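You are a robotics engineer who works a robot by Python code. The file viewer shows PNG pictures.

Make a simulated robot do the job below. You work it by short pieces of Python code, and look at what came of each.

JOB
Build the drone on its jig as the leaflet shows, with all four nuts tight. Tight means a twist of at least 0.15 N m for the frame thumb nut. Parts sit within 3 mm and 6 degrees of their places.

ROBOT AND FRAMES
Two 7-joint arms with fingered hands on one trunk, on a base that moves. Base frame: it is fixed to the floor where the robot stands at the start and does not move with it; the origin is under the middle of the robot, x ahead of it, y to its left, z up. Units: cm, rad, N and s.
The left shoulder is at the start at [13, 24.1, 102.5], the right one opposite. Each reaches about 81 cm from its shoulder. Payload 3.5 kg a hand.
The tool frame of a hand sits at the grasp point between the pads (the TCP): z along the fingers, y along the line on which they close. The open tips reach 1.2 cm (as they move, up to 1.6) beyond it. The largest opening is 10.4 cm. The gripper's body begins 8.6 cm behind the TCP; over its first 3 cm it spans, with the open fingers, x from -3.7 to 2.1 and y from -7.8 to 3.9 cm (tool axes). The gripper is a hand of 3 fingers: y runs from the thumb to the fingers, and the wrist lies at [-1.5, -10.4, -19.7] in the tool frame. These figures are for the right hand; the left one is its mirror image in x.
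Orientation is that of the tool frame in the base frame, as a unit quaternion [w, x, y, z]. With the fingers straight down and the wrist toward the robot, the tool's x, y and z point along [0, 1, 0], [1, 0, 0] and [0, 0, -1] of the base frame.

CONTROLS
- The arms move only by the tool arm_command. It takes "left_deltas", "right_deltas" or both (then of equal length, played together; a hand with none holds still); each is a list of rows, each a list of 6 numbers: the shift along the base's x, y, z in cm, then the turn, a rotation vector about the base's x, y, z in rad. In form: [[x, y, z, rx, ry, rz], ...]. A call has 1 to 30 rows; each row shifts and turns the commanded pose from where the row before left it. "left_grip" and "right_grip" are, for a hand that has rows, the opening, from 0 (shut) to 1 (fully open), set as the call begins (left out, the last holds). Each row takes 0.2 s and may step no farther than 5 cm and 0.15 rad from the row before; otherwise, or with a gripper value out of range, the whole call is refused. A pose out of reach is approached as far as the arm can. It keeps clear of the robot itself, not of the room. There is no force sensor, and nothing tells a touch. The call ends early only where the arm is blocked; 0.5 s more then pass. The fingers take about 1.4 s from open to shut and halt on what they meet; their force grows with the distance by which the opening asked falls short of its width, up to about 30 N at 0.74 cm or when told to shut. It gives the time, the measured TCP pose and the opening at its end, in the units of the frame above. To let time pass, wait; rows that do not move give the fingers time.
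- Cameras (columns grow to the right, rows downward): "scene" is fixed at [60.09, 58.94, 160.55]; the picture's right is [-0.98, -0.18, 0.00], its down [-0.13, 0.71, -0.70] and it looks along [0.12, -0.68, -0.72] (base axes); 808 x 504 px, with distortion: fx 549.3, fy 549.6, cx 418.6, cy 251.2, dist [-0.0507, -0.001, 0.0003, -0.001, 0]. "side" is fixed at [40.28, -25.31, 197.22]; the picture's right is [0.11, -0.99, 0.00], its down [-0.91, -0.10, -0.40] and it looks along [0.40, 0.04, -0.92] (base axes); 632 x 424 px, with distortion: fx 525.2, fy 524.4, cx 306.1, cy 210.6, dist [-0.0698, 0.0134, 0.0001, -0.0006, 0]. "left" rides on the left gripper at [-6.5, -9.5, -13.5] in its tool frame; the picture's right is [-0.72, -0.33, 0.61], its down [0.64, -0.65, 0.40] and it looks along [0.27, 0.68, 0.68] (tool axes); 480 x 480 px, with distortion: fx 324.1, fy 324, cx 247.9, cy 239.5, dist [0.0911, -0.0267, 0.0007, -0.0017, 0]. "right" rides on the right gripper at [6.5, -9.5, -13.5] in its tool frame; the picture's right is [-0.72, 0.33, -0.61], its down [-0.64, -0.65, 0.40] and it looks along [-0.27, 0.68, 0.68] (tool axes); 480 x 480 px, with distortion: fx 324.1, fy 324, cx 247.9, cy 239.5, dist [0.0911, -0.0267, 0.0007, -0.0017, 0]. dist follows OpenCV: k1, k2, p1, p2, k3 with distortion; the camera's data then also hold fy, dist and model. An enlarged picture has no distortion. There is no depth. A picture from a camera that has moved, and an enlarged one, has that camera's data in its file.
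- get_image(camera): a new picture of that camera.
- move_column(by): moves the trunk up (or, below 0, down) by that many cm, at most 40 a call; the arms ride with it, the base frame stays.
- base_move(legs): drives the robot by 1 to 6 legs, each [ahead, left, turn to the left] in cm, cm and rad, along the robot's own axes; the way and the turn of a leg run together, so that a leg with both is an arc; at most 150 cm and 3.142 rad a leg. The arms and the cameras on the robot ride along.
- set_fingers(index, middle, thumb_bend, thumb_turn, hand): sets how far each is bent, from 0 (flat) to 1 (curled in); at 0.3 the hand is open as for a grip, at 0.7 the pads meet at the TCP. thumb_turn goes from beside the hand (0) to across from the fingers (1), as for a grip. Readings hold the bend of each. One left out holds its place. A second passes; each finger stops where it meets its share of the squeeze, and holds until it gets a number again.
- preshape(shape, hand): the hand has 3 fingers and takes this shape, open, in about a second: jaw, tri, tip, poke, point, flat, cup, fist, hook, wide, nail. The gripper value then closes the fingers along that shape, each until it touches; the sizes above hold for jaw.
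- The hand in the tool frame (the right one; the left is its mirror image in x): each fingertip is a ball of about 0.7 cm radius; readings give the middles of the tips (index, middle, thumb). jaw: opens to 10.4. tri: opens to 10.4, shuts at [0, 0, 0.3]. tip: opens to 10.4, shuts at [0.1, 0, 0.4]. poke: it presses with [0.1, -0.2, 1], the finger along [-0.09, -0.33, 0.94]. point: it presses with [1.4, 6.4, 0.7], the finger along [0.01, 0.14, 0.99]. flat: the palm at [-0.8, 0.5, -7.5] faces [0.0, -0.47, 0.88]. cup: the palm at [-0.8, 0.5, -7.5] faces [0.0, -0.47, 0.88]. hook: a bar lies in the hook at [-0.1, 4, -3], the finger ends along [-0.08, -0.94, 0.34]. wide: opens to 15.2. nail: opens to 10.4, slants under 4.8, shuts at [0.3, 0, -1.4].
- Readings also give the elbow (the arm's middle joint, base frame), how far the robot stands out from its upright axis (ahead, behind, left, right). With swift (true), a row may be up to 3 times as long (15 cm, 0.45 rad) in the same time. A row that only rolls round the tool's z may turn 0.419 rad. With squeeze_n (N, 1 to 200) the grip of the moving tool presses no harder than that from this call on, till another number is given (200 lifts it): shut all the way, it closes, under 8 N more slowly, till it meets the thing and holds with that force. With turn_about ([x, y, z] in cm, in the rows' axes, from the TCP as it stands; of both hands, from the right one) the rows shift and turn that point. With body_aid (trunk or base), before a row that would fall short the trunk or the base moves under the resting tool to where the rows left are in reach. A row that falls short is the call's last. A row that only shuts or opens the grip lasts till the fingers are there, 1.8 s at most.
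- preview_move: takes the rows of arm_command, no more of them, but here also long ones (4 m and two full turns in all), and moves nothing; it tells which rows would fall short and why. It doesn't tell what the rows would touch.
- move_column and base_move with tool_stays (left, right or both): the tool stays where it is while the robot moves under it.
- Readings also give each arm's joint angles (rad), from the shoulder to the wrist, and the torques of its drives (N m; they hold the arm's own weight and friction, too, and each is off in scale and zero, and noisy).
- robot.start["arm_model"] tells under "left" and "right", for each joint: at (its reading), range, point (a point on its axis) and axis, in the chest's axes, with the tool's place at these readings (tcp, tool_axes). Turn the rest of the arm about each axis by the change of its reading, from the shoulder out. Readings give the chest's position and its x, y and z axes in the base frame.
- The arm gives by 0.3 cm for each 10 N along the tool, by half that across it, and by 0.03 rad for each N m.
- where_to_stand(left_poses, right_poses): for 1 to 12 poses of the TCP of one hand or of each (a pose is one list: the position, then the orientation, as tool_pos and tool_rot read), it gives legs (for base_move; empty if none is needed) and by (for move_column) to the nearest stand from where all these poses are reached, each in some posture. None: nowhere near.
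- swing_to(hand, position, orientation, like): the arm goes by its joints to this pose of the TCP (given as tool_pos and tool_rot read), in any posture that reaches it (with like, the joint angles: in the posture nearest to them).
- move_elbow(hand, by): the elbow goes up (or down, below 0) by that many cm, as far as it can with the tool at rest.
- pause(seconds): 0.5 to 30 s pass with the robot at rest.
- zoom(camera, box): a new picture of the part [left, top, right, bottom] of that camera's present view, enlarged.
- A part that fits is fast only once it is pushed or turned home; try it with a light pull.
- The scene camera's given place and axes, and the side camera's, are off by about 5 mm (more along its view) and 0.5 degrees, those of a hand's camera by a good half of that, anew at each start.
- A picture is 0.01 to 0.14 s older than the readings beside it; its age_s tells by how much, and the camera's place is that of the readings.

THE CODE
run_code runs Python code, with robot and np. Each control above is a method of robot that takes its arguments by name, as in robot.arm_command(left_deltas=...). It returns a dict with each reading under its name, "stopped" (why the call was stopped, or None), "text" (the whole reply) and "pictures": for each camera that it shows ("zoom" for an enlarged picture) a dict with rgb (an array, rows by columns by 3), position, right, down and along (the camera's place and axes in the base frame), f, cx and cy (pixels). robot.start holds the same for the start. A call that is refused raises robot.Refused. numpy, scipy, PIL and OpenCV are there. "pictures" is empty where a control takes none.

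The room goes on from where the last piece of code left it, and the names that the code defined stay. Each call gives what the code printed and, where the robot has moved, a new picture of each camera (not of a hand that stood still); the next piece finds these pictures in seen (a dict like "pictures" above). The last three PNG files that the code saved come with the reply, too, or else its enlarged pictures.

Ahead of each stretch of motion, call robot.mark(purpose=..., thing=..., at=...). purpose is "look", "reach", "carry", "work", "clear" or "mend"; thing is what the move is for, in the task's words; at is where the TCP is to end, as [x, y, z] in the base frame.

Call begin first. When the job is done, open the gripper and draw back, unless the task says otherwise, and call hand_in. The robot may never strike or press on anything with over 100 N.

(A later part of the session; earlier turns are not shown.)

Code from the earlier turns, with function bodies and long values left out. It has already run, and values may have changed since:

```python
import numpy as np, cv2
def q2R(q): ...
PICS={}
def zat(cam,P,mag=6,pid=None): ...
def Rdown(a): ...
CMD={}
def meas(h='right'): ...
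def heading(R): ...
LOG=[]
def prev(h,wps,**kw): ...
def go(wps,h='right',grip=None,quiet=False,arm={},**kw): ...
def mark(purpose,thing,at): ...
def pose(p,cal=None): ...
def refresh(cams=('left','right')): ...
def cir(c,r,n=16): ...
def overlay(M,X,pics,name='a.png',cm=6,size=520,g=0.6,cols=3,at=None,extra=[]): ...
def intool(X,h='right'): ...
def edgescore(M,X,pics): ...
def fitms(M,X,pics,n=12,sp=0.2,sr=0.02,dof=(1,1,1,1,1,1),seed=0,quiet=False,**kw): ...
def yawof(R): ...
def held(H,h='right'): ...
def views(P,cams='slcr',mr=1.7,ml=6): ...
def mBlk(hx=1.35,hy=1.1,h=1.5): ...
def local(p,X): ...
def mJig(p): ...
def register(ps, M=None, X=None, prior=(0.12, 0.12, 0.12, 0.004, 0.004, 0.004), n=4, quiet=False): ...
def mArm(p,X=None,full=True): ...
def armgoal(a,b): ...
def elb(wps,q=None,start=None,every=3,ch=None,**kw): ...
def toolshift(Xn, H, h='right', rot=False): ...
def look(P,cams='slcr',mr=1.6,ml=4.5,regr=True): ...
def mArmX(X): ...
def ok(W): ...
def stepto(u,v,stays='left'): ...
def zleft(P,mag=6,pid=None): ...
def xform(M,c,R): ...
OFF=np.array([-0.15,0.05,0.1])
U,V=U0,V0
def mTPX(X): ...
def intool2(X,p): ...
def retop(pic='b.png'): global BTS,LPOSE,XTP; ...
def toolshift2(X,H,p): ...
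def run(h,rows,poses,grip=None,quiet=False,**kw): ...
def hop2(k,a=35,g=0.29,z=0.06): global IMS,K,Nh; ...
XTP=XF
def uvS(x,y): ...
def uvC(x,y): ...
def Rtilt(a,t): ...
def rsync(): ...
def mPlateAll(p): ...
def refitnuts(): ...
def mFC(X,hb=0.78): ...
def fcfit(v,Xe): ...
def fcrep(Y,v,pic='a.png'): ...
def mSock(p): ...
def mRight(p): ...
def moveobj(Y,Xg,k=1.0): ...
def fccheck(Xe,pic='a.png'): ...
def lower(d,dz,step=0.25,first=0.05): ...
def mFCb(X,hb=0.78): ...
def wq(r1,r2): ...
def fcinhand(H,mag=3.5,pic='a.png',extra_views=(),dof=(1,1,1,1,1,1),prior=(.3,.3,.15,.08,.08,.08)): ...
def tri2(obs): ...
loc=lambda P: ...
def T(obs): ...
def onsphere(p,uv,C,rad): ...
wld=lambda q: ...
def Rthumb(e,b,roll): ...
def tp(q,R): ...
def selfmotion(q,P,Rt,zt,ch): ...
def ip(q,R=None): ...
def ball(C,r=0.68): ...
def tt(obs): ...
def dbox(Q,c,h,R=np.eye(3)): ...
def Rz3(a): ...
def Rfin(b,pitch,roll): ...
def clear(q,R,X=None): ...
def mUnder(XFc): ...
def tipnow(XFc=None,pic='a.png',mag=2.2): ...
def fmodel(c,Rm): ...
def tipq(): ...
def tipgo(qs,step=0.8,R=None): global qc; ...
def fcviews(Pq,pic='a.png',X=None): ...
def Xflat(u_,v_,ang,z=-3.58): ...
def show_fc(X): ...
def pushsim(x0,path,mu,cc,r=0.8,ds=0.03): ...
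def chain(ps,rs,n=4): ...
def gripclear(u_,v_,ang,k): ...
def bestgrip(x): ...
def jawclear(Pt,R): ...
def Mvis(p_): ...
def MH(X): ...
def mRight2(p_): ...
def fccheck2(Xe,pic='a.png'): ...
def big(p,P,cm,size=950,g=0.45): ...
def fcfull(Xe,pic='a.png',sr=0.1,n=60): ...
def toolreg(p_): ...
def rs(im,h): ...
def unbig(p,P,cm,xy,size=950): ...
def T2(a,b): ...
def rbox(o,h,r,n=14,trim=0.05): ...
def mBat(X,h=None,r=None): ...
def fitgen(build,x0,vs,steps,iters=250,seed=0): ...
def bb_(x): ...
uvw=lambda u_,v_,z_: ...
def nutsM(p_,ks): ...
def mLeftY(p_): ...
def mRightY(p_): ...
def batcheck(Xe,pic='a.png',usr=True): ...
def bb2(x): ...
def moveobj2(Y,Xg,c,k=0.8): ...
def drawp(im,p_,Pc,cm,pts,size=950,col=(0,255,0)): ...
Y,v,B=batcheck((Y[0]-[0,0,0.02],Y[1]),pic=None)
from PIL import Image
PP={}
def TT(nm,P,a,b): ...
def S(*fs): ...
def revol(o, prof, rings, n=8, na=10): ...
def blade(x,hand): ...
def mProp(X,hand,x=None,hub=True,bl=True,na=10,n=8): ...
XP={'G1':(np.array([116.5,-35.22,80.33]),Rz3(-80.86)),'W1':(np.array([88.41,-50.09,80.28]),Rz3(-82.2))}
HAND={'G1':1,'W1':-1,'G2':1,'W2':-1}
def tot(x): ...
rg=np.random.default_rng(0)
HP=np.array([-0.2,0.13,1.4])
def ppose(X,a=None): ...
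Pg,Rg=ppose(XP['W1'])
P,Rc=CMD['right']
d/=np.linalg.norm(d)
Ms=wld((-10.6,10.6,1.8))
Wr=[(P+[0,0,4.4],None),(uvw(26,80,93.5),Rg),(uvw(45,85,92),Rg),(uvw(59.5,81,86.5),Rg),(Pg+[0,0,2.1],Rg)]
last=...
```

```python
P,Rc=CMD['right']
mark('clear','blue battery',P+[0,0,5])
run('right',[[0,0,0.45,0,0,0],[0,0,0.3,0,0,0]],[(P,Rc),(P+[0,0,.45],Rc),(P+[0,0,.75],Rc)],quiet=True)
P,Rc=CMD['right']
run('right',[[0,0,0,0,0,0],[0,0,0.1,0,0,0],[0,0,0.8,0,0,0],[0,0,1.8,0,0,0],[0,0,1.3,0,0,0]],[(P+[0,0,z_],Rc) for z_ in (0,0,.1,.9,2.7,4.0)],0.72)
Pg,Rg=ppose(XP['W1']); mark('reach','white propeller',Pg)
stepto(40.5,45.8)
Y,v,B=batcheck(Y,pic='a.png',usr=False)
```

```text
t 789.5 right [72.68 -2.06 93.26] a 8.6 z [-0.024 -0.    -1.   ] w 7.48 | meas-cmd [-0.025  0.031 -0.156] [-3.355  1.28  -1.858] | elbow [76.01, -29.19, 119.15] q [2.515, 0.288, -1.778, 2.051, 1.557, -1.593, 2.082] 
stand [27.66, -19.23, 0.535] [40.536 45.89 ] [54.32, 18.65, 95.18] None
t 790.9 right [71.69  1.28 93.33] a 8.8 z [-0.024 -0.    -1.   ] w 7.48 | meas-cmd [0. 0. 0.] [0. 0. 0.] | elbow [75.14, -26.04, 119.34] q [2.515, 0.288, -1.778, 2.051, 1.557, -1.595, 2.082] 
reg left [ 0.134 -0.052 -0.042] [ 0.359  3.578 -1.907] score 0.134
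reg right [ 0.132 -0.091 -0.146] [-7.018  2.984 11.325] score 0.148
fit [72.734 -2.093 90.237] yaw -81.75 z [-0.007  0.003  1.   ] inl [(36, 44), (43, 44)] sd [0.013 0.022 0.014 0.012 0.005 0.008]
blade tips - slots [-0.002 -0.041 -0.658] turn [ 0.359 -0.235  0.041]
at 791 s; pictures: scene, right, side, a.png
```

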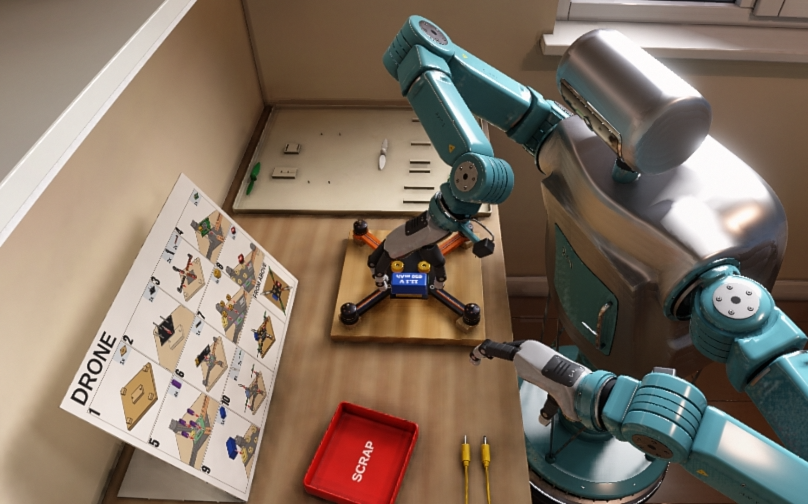

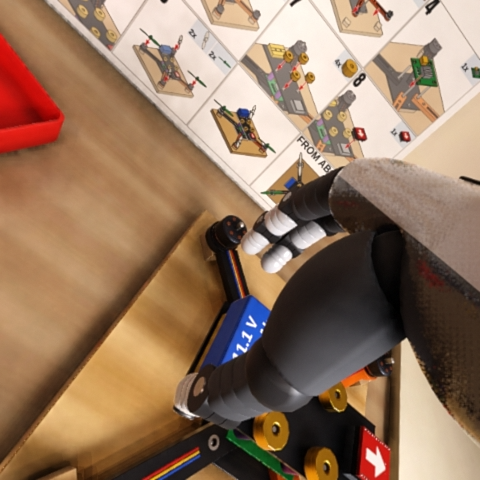

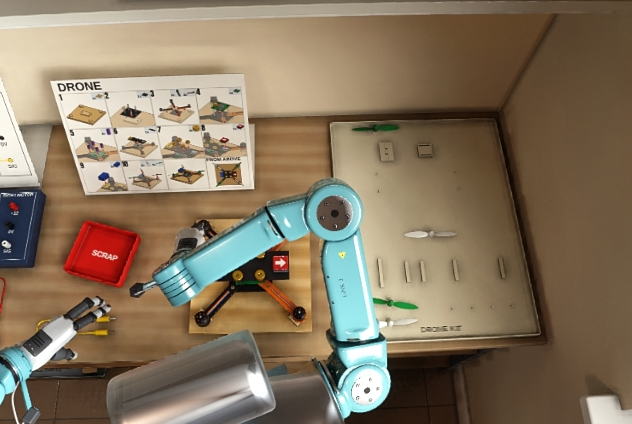

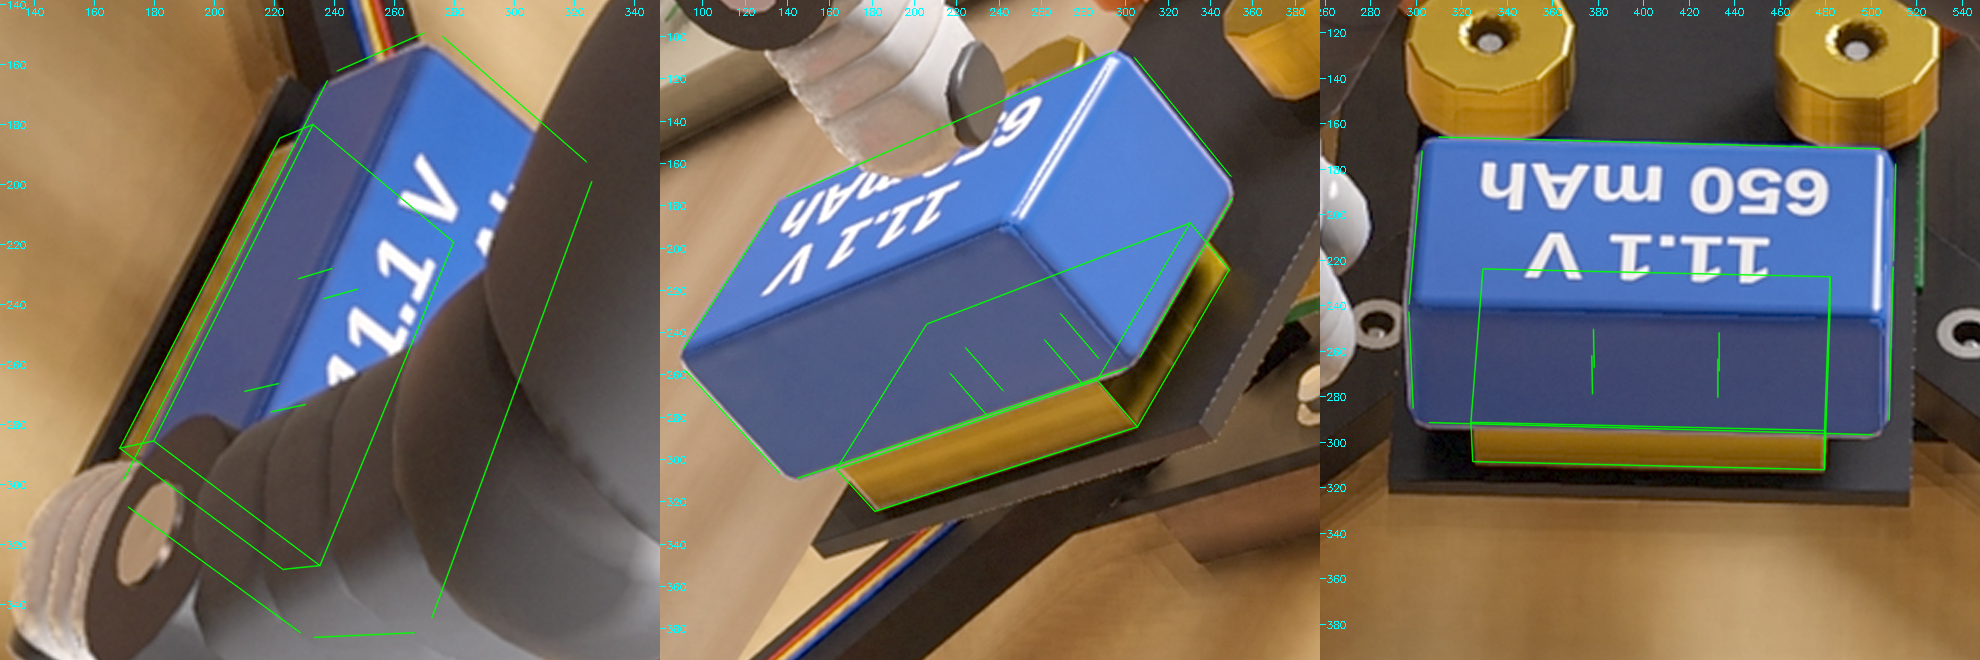

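```python
P,Rc=CMD['right']
Wr=[(uvw(24,79.5,93.5),Rg),(uvw(42,84,92),Rg),(uvw(59,81,87),Rg),(Pg+[0,0,2.3],Rg)]
if ok(Wr): go(Wr,grip=0.22,blend=4.0)
retop(pic=None)
refresh(); 
def ploc(nm,cams='r',mr=1.3):
    X=XP[nm]; p=zat('right',X[0]+[0,0,0.8],mr); Xe=(X[0]+OFF,X[1])
    Xn=fitms(mProp(Xe,HAND[nm]),Xe,[p],dof=(1,1,1,0,0,1),n=24,sp=0.15,sr=0.01,prior=(.3,.3,.12,.1,.1,.03),rng=(0.2,0.12,0.06,0.04))
    h=intool2(Xn,p); print('in tool',h[0],'shift',Xn[0]-X[0],'yaw',yawof(Xn[1])-yawof(X[1]))
    q=zat('right',X[0]+[0,0,0.8],3); c=zat('scene',X[0]+[0,0,2],6)
    overlay(mProp(Xn,HAND[nm]),Xn,[p,q,c],name='a.png',cm=5,size=660,at=Xn[0]+[0,0,1.5]); return Xn,p
Xn,p=ploc('W1')
```

```text
17 rows: every row is in reach
elbow min z 101 max u 71 end [ 52. -64. 103.] min margins [0.47 0.39 0.8  0.18 1.33 0.33 0.93] q end [ 1.87  2.18 -1.5   2.14  1.35 -1.01  0.44]
t 794.7 right [ 88.05 -49.89  84.24] a 7.5 z [-0.003 -0.003 -1.   ] w 2.22 | meas-cmd [-0.046 -0.061  0.145] [-3.013  2.631 -3.466] | elbow [54.54, -61.49, 91.63] q [2.559, 2.208, -1.815, 2.133, 1.19, -1.422, 0.304] 
fit [73.805 -9.213 87.057] yaw -81.65 z [-0.002  0.002  1.   ] inl [(106, 148), (122, 160)] sd [0.007 0.008 0.013 0.002 0.005 0.001]
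reg left [-0.265  0.008 -0.08 ] [-4.065 -3.291 -0.205] score 0.112
fit [ 88.259 -50.035  80.296] yaw -81.82 z [0. 0. 1.] inl [(93, 106)] sd [0.048 0.023 0.078 0.004]
in tool [-0.156  0.145  3.889] shift [-0.143  0.025  0.001] yaw 0.4368769940377888
at 795 s; pictures: scene, right, side, a.png
```

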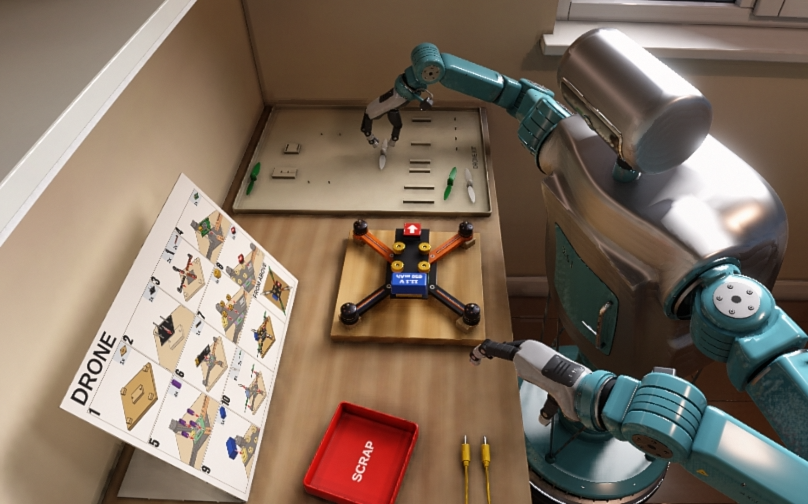

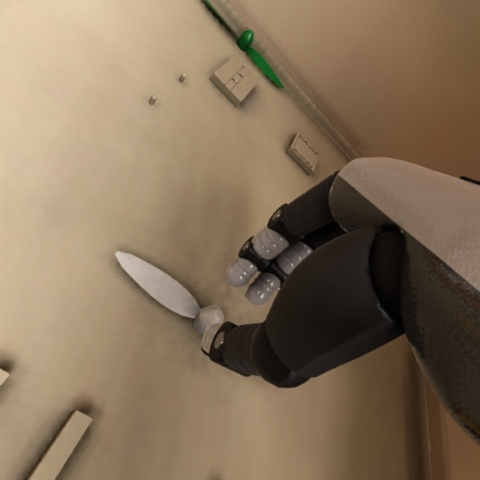

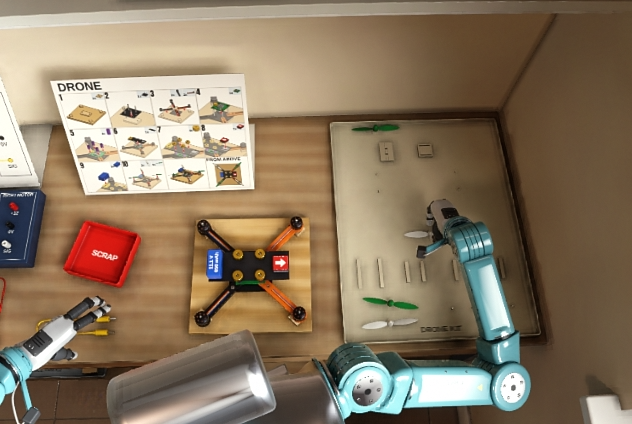

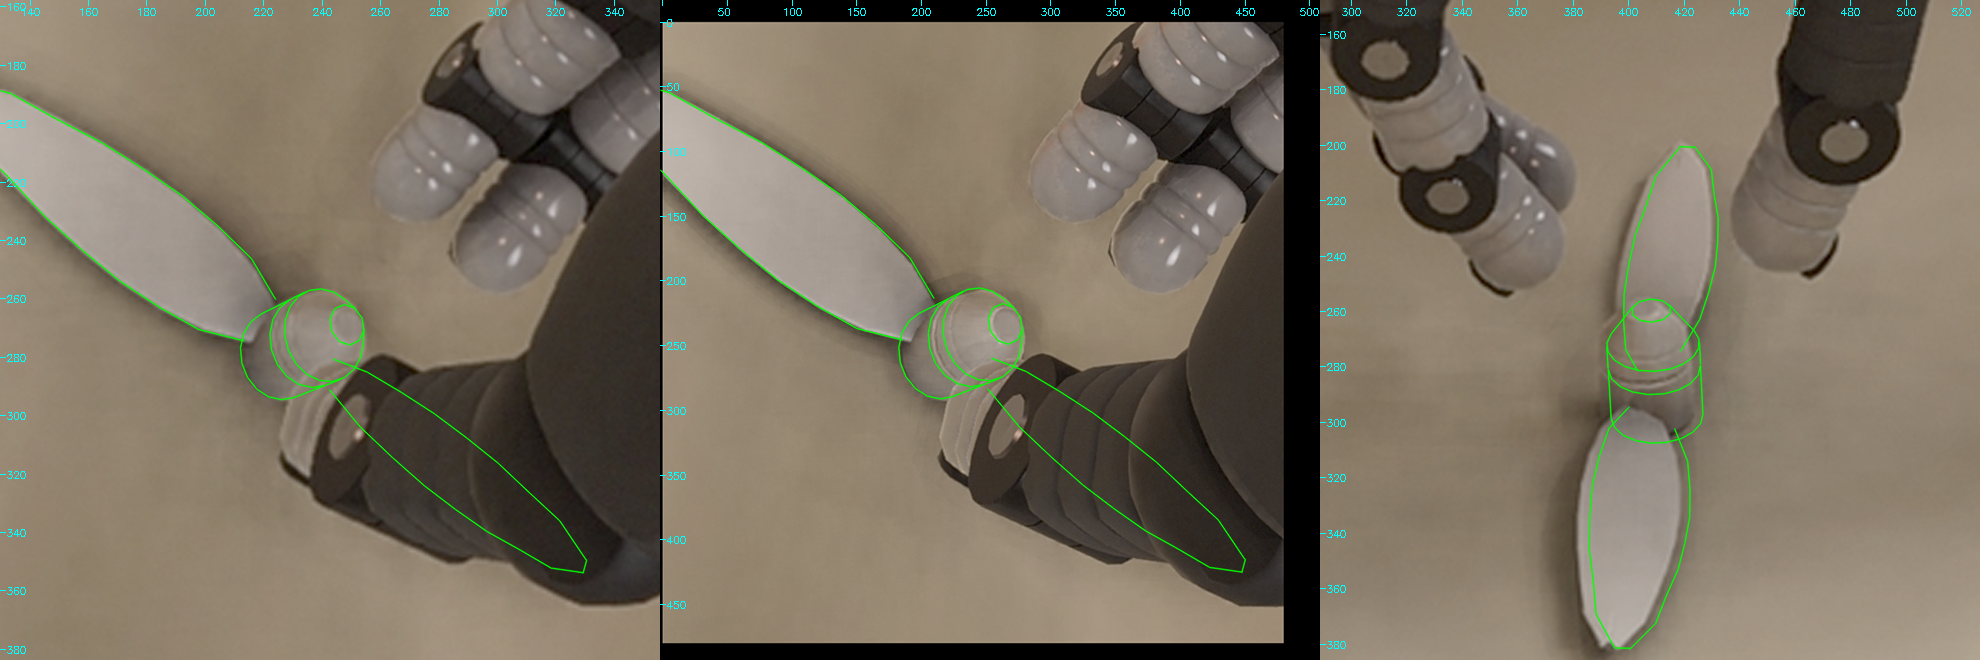

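```python
PICS['r_W1hover']=p; XnW1=Xn
XTPold=(np.array([73.81,-9.21,87.10]),Rz3(-81.8))
ims=[];MV={}
for k,(a,b) in {'FL':(-1,1),'FR':(1,1),'NL':(-1,-1),'NR':(1,-1)}.items():
    C=wld((10.6*a,10.6*b,-0.5)); MV[k]=[zat('side',C,6),zat('scene',C,6),zleft(C,6)]
    ims.append(np.concatenate([big(q,C,2.2,480,0.5) for q in MV[k]],0))
Image.fromarray(np.concatenate(ims,1)).save('a.png')
for nm,P0 in (('G2',(70.6,-41.3,80.3)),('W2',(66.1,-41.4,80.3))):
    PP[nm]=[zat(c,np.array(P0),6) for c in('side','scene')]; best=None
    for yw in (-100,-95,-90,-85,-80,-75,-70):
        X=(np.array(P0),Rz3(yw)); X=fitms(mProp(X,HAND[nm]),X,PP[nm],dof=(1,1,0,0,0,1),n=6,sp=0.25,sr=0.03,quiet=True); sc=edgescore(mProp(X,HAND[nm]),X,PP[nm])
        if best is None or sc>best[0]: best=(sc,X)
    X=best[1]; XP[nm]=fitms(mProp(X,HAND[nm]),X,PP[nm],dof=(1,1,1,0,0,1),n=6,sp=0.05,sr=0.005); print(nm,best[0],U@XP[nm][0],V@XP[nm][0])
overlay(mProp(XP['G2'],1),XP['G2'],PP['G2'],name='b.png',cm=9,size=800,cols=2,at=(XP['G2'][0]+XP['W2'][0])/2,extra=[(mProp(XP['W2'],-1),XP['W2'])])
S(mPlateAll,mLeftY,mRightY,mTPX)
```

```text
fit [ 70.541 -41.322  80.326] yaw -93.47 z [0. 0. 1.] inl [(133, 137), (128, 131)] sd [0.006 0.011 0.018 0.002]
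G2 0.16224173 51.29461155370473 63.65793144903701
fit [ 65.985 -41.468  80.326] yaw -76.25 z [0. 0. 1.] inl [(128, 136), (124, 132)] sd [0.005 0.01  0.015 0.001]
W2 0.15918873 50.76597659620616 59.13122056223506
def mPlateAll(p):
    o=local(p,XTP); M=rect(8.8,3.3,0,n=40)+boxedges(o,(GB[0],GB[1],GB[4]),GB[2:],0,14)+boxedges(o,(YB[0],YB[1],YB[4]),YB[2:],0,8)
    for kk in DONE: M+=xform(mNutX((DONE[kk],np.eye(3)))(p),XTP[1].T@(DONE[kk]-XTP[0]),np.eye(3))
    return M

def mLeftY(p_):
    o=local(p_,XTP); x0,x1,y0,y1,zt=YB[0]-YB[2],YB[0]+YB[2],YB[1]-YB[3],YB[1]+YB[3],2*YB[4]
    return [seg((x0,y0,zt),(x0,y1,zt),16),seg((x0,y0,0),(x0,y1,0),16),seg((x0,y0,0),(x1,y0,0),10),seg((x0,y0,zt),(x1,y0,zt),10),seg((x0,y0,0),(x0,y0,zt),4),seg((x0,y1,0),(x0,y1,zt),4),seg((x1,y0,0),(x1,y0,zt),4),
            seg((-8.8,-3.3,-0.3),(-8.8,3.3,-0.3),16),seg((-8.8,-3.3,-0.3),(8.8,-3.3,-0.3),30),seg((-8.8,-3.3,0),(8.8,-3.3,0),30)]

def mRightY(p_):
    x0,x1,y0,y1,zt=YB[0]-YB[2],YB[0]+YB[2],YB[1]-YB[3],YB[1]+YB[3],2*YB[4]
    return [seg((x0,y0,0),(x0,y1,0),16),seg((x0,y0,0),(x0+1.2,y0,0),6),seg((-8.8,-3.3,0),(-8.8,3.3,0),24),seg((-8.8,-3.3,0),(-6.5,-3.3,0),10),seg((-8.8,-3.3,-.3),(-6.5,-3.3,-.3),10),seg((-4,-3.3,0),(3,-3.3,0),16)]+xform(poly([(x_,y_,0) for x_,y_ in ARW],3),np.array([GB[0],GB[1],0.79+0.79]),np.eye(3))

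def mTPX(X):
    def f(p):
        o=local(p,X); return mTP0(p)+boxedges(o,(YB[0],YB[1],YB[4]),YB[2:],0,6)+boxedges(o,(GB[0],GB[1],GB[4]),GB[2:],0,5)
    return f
at 795 s; pictures: a.png, b.png
```

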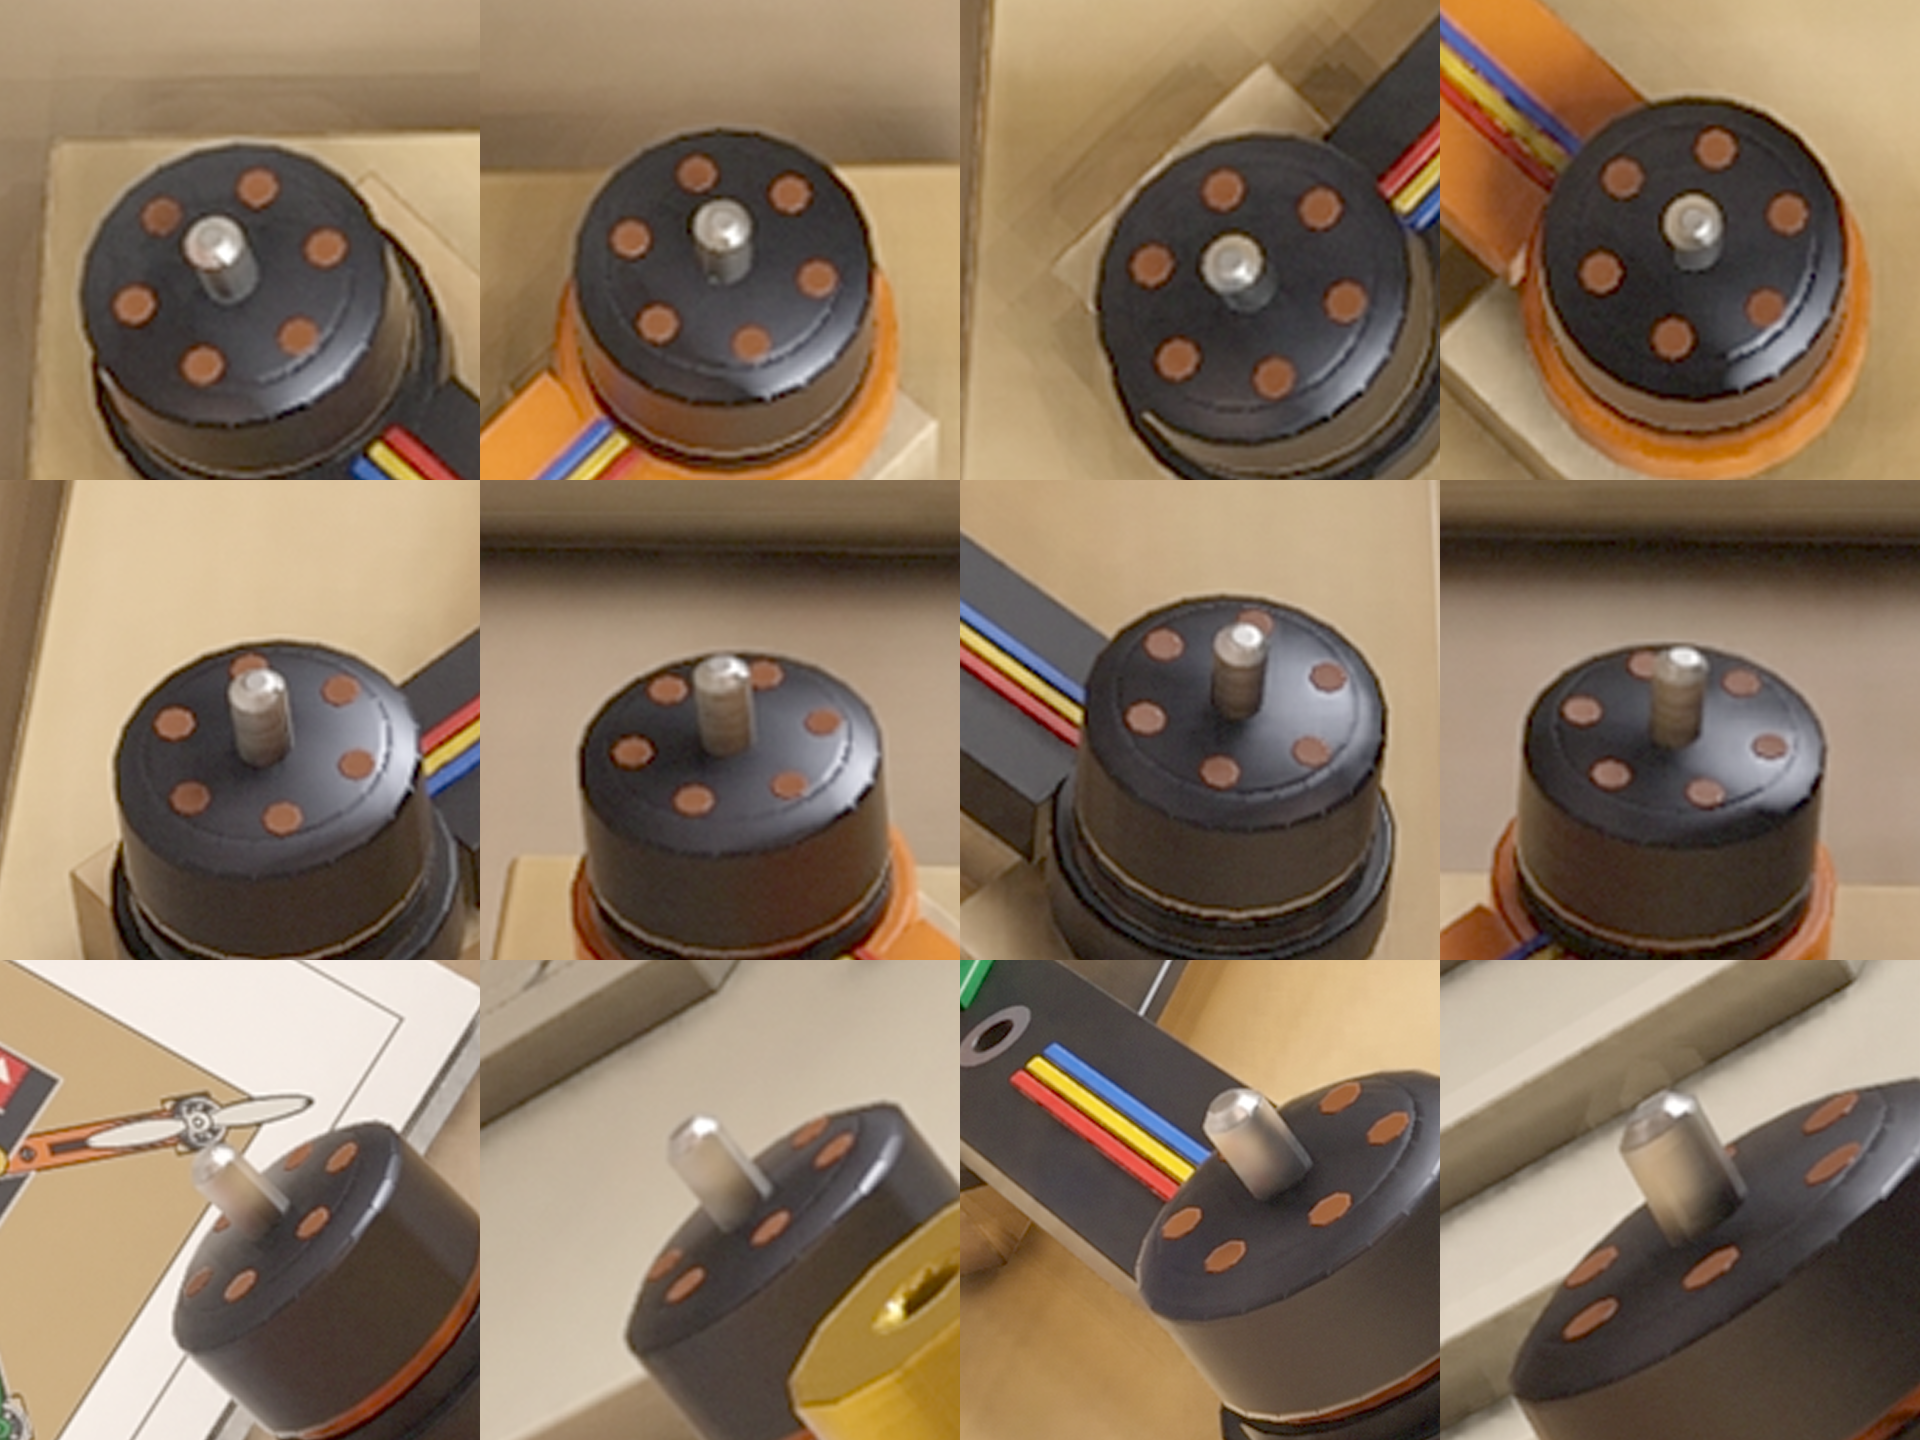

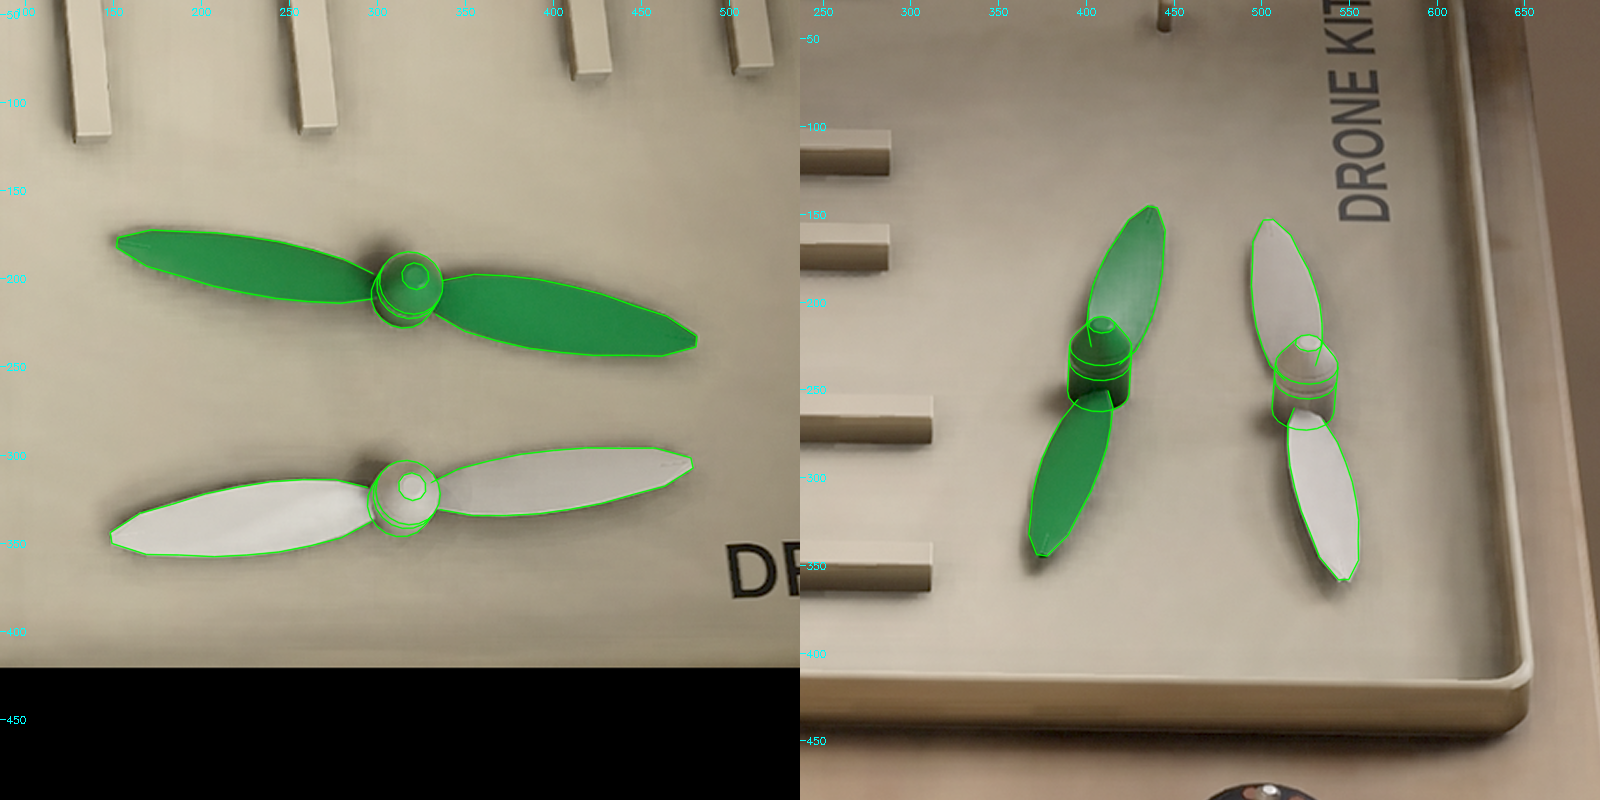

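```python
MX=np.array([1.4,1.4,0.2,1.15,0.9,0.17,0.25,0.82,0.15,0.95])  # R, can h, chamfer h, r top, dot R, dot r, shaft r, h, tip r, tip h
def mMot(X,x=None,shaft=True,dots=True):
    x=MX if x is None else x
    D=[cir((x[4]*np.cos(t),x[4]*np.sin(t),0.01),x[5],8) for t in np.arange(6)*np.pi/3] if dots else []
    def f(p_):
        o=local(p_,X); M=D+revol(o,[(x[0],-x[1]),(x[0],-x[2]),(x[3],0),(0,0)],(1,),6,12)
        if shaft: M=M+revol(o,[(x[6],0),(x[6],x[7]),(x[8],x[9]),(0,x[9])],(0,1,2),10,6)
        return M
    return f
XM={}
for k,(a,b) in {'FL':(-1,1),'FR':(1,1),'NL':(-1,-1),'NR':(1,-1)}.items():
    best=None
    for yw in range(0,60,10):
        X=(wld((10.6*a,10.6*b,-0.85)),Rz3(yw)); X=fitms(mMot(X),X,MV[k][:2],dof=(1,1,1,0,0,1),n=5,sp=0.15,sr=0.05,quiet=True,prior=(.5,.5,.5,1,1,.3)); sc=edgescore(mMot(X),X,MV[k][:2])
        if best is None or sc>best[0]: best=(sc,X)
    XM[k]=best[1]; print(k,best[0],XM[k][0],loc(XM[k][0]),yawof(XM[k][1]))
def tot(x): return sum(edgescore(mMot(XM[k],x),XM[k],MV[k][:2]) for k in XM)
for rep in range(2):
    sc=tot(MX)
    for s_ in (1,0.4):
        for i in range(80):
            x=MX+rg.normal(size=10)*np.array([.02,0,.03,.04,.02,.01,.01,.03,.015,.03])*s_*(rg.random(10)<0.3); v_=tot(x)
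            if v_>sc: MX,sc=x,v_
    for k in XM: XM[k]=fitms(mMot(XM[k]),XM[k],MV[k][:2],dof=(1,1,1,0,0,1),n=4,sp=0.03,sr=0.02,rng=(0.1,0.06,0.04))
    print(MX,sc)
def mMots(ks,shaft=True):
    def f(p_):
        M=[]
        for k in ks: M+=xform(mMot(XM[k],shaft=shaft)(p_),XM[k][0]-XTP[0],XM[k][1])
        return M
    return f
X0=(XTP[0],np.eye(3))
def regleft(ks=('FL','FR','NL','NR'),n=12,extra=()):
    global LPOSE
    ps=[zleft(XM[k][0]+[0,0,0.3],6) for k in ks]
    ps=[zleft(wld((-3,-3,-1)),1.6)]+ps
    register(ps+list(extra),mMots(ks),X0,prior=(.3,.3,.3,.005,.005,.005),n=n); LPOSE=pose(ps[0]); return ps
ps=regleft()
ims=[]
for i,k in enumerate(XM):
    overlay(mMot(XM[k]),XM[k],MV[k][:2]+[ps[i+1]],name='t%d.png'%i,cm=2.0,size=450,cols=1); ims.append(np.array(Image.open('t%d.png'%i)))
import os
for i in range(4): os.remove('t%d.png'%i)
Image.fromarray(np.concatenate(ims,1)).save('a.png')
```

```text
FL 0.17530875 [82.504  2.891 86.326] [-10.716  10.363  -0.717] -4.927116160396529
FR 0.17873615 [ 85.776 -18.2    86.338] [10.627 10.539 -0.762] 23.048131174890944
NL 0.07893379 [61.514 -0.426 86.361] [-10.48  -10.887  -0.653] 24.501617868727045
NR 0.1794149 [ 64.895 -21.362  86.332] [ 10.724 -10.58   -0.739] 54.0223765052485
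fit [82.505  2.894 86.334] yaw -5.34 z [0. 0. 1.] inl [(107, 114), (100, 104)] sd [0.006 0.007 0.013 0.01 ]
fit [ 85.779 -18.201  86.346] yaw 23.10 z [0. 0. 1.] inl [(111, 114), (103, 106)] sd [0.007 0.008 0.013 0.011]
fit [61.474 -0.411 86.369] yaw 25.86 z [0. 0. 1.] inl [(30, 46), (65, 79)] sd [0.007 0.011 0.018 0.017]
fit [ 64.894 -21.362  86.346] yaw 54.04 z [0. 0. 1.] inl [(105, 112), (105, 110)] sd [0.006 0.007 0.013 0.01 ]
[1.4   1.4   0.252 1.221 0.877 0.164 0.244 0.777 0.181 0.923] 0.6229501
fit [82.503  2.893 86.329] yaw -5.31 z [0. 0. 1.] inl [(107, 117), (100, 108)] sd [0.006 0.007 0.013 0.01 ]
fit [ 85.775 -18.203  86.345] yaw 23.21 z [0. 0. 1.] inl [(110, 117), (104, 110)] sd [0.007 0.008 0.013 0.011]
fit [61.475 -0.408 86.36 ] yaw 25.86 z [0. 0. 1.] inl [(37, 48), (69, 80)] sd [0.007 0.01  0.018 0.016]
fit [ 64.894 -21.362  86.345] yaw 54.01 z [0. 0. 1.] inl [(106, 113), (109, 114)] sd [0.006 0.007 0.012 0.01 ]
[1.411 1.4   0.232 1.17  0.88  0.167 0.246 0.784 0.202 0.963] 0.6322115
reg left [0.009 0.198 0.05 ] [-2.401  6.526 -8.278] score 0.058
at 795 s; pictures: a.png
```

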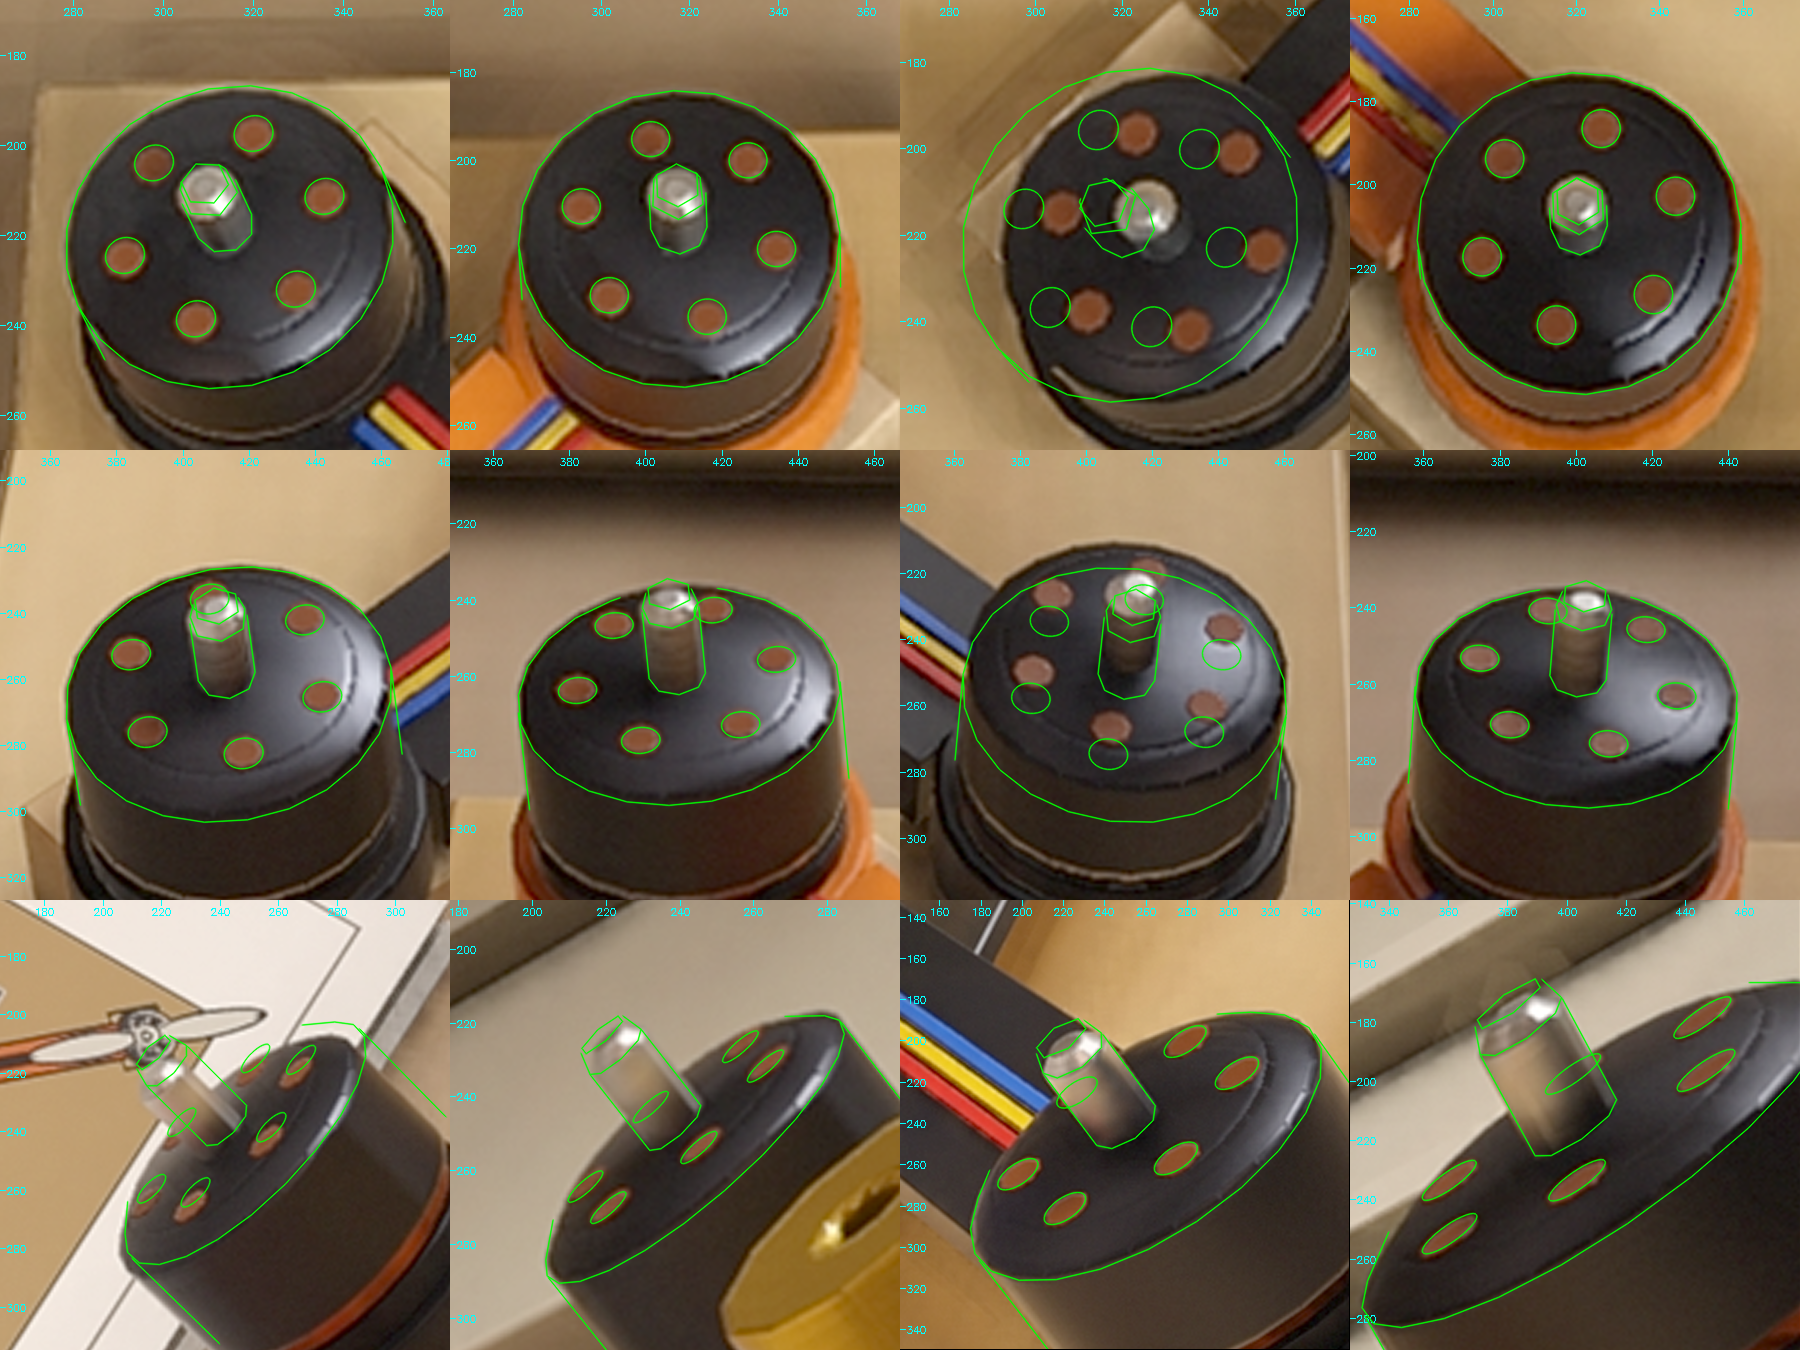

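```python
MX[8]=0.15; MX[9]=0.92
k='NL'; X=(XM[k][0]+0.38*U,XM[k][1]); XM[k]=fitms(mMot(X),X,MV[k][:2],dof=(1,1,1,0,0,1),n=12,sp=0.08,sr=0.05,prior=(.5,.5,.5,1,1,.3))
for k in XM: 
    q=loc(XM[k][0]); print(k,q,np.hypot(q[0],q[1]),np.degrees(np.arctan2(q[1],q[0])),yawof(XM[k][1])%60)
ps=regleft()
p1=zat('side',XTP[0]-[0,0,3],3.3); p2=zat('scene',XTP[0]-[0,0,3],3.6)
Image.fromarray(big(p1,XTP[0]-[0,0,3],15,1500,0.6)).save('a.png'); Image.fromarray(big(p2,XTP[0]-[0,0,3],15,1500,0.6)).save('b.png')
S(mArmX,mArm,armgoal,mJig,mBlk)
```

```text
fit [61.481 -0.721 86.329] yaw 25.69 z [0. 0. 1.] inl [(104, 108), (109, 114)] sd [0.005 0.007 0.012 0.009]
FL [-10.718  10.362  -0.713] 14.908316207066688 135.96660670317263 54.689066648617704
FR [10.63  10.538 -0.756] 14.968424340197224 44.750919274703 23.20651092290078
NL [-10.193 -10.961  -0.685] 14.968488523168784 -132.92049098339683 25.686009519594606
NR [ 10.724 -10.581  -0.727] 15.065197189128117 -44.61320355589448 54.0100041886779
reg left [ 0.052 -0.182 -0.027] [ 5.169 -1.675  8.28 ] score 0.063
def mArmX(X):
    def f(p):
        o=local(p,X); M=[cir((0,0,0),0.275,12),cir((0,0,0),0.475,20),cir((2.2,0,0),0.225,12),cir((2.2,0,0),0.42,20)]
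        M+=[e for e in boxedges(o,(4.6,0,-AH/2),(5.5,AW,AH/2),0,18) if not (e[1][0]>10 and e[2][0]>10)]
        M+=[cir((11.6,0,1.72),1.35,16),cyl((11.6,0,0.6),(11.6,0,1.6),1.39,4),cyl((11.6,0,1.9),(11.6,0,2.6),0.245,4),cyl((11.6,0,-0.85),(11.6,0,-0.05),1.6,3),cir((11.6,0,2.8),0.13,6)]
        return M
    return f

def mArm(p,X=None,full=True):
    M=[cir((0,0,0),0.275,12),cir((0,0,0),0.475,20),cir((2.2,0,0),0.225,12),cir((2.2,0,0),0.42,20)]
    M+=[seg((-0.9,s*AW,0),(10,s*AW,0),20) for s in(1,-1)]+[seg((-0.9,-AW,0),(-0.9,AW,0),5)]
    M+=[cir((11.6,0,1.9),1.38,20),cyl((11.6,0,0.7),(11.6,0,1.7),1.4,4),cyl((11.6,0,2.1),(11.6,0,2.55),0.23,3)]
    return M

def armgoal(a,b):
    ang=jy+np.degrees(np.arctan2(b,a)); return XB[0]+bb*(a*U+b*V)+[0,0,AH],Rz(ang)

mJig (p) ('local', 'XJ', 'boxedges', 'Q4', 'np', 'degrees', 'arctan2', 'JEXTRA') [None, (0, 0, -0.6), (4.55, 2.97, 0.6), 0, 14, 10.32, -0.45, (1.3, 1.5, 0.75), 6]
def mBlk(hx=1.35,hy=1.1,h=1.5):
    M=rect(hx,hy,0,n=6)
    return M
at 795 s; pictures: a.png, b.png
```

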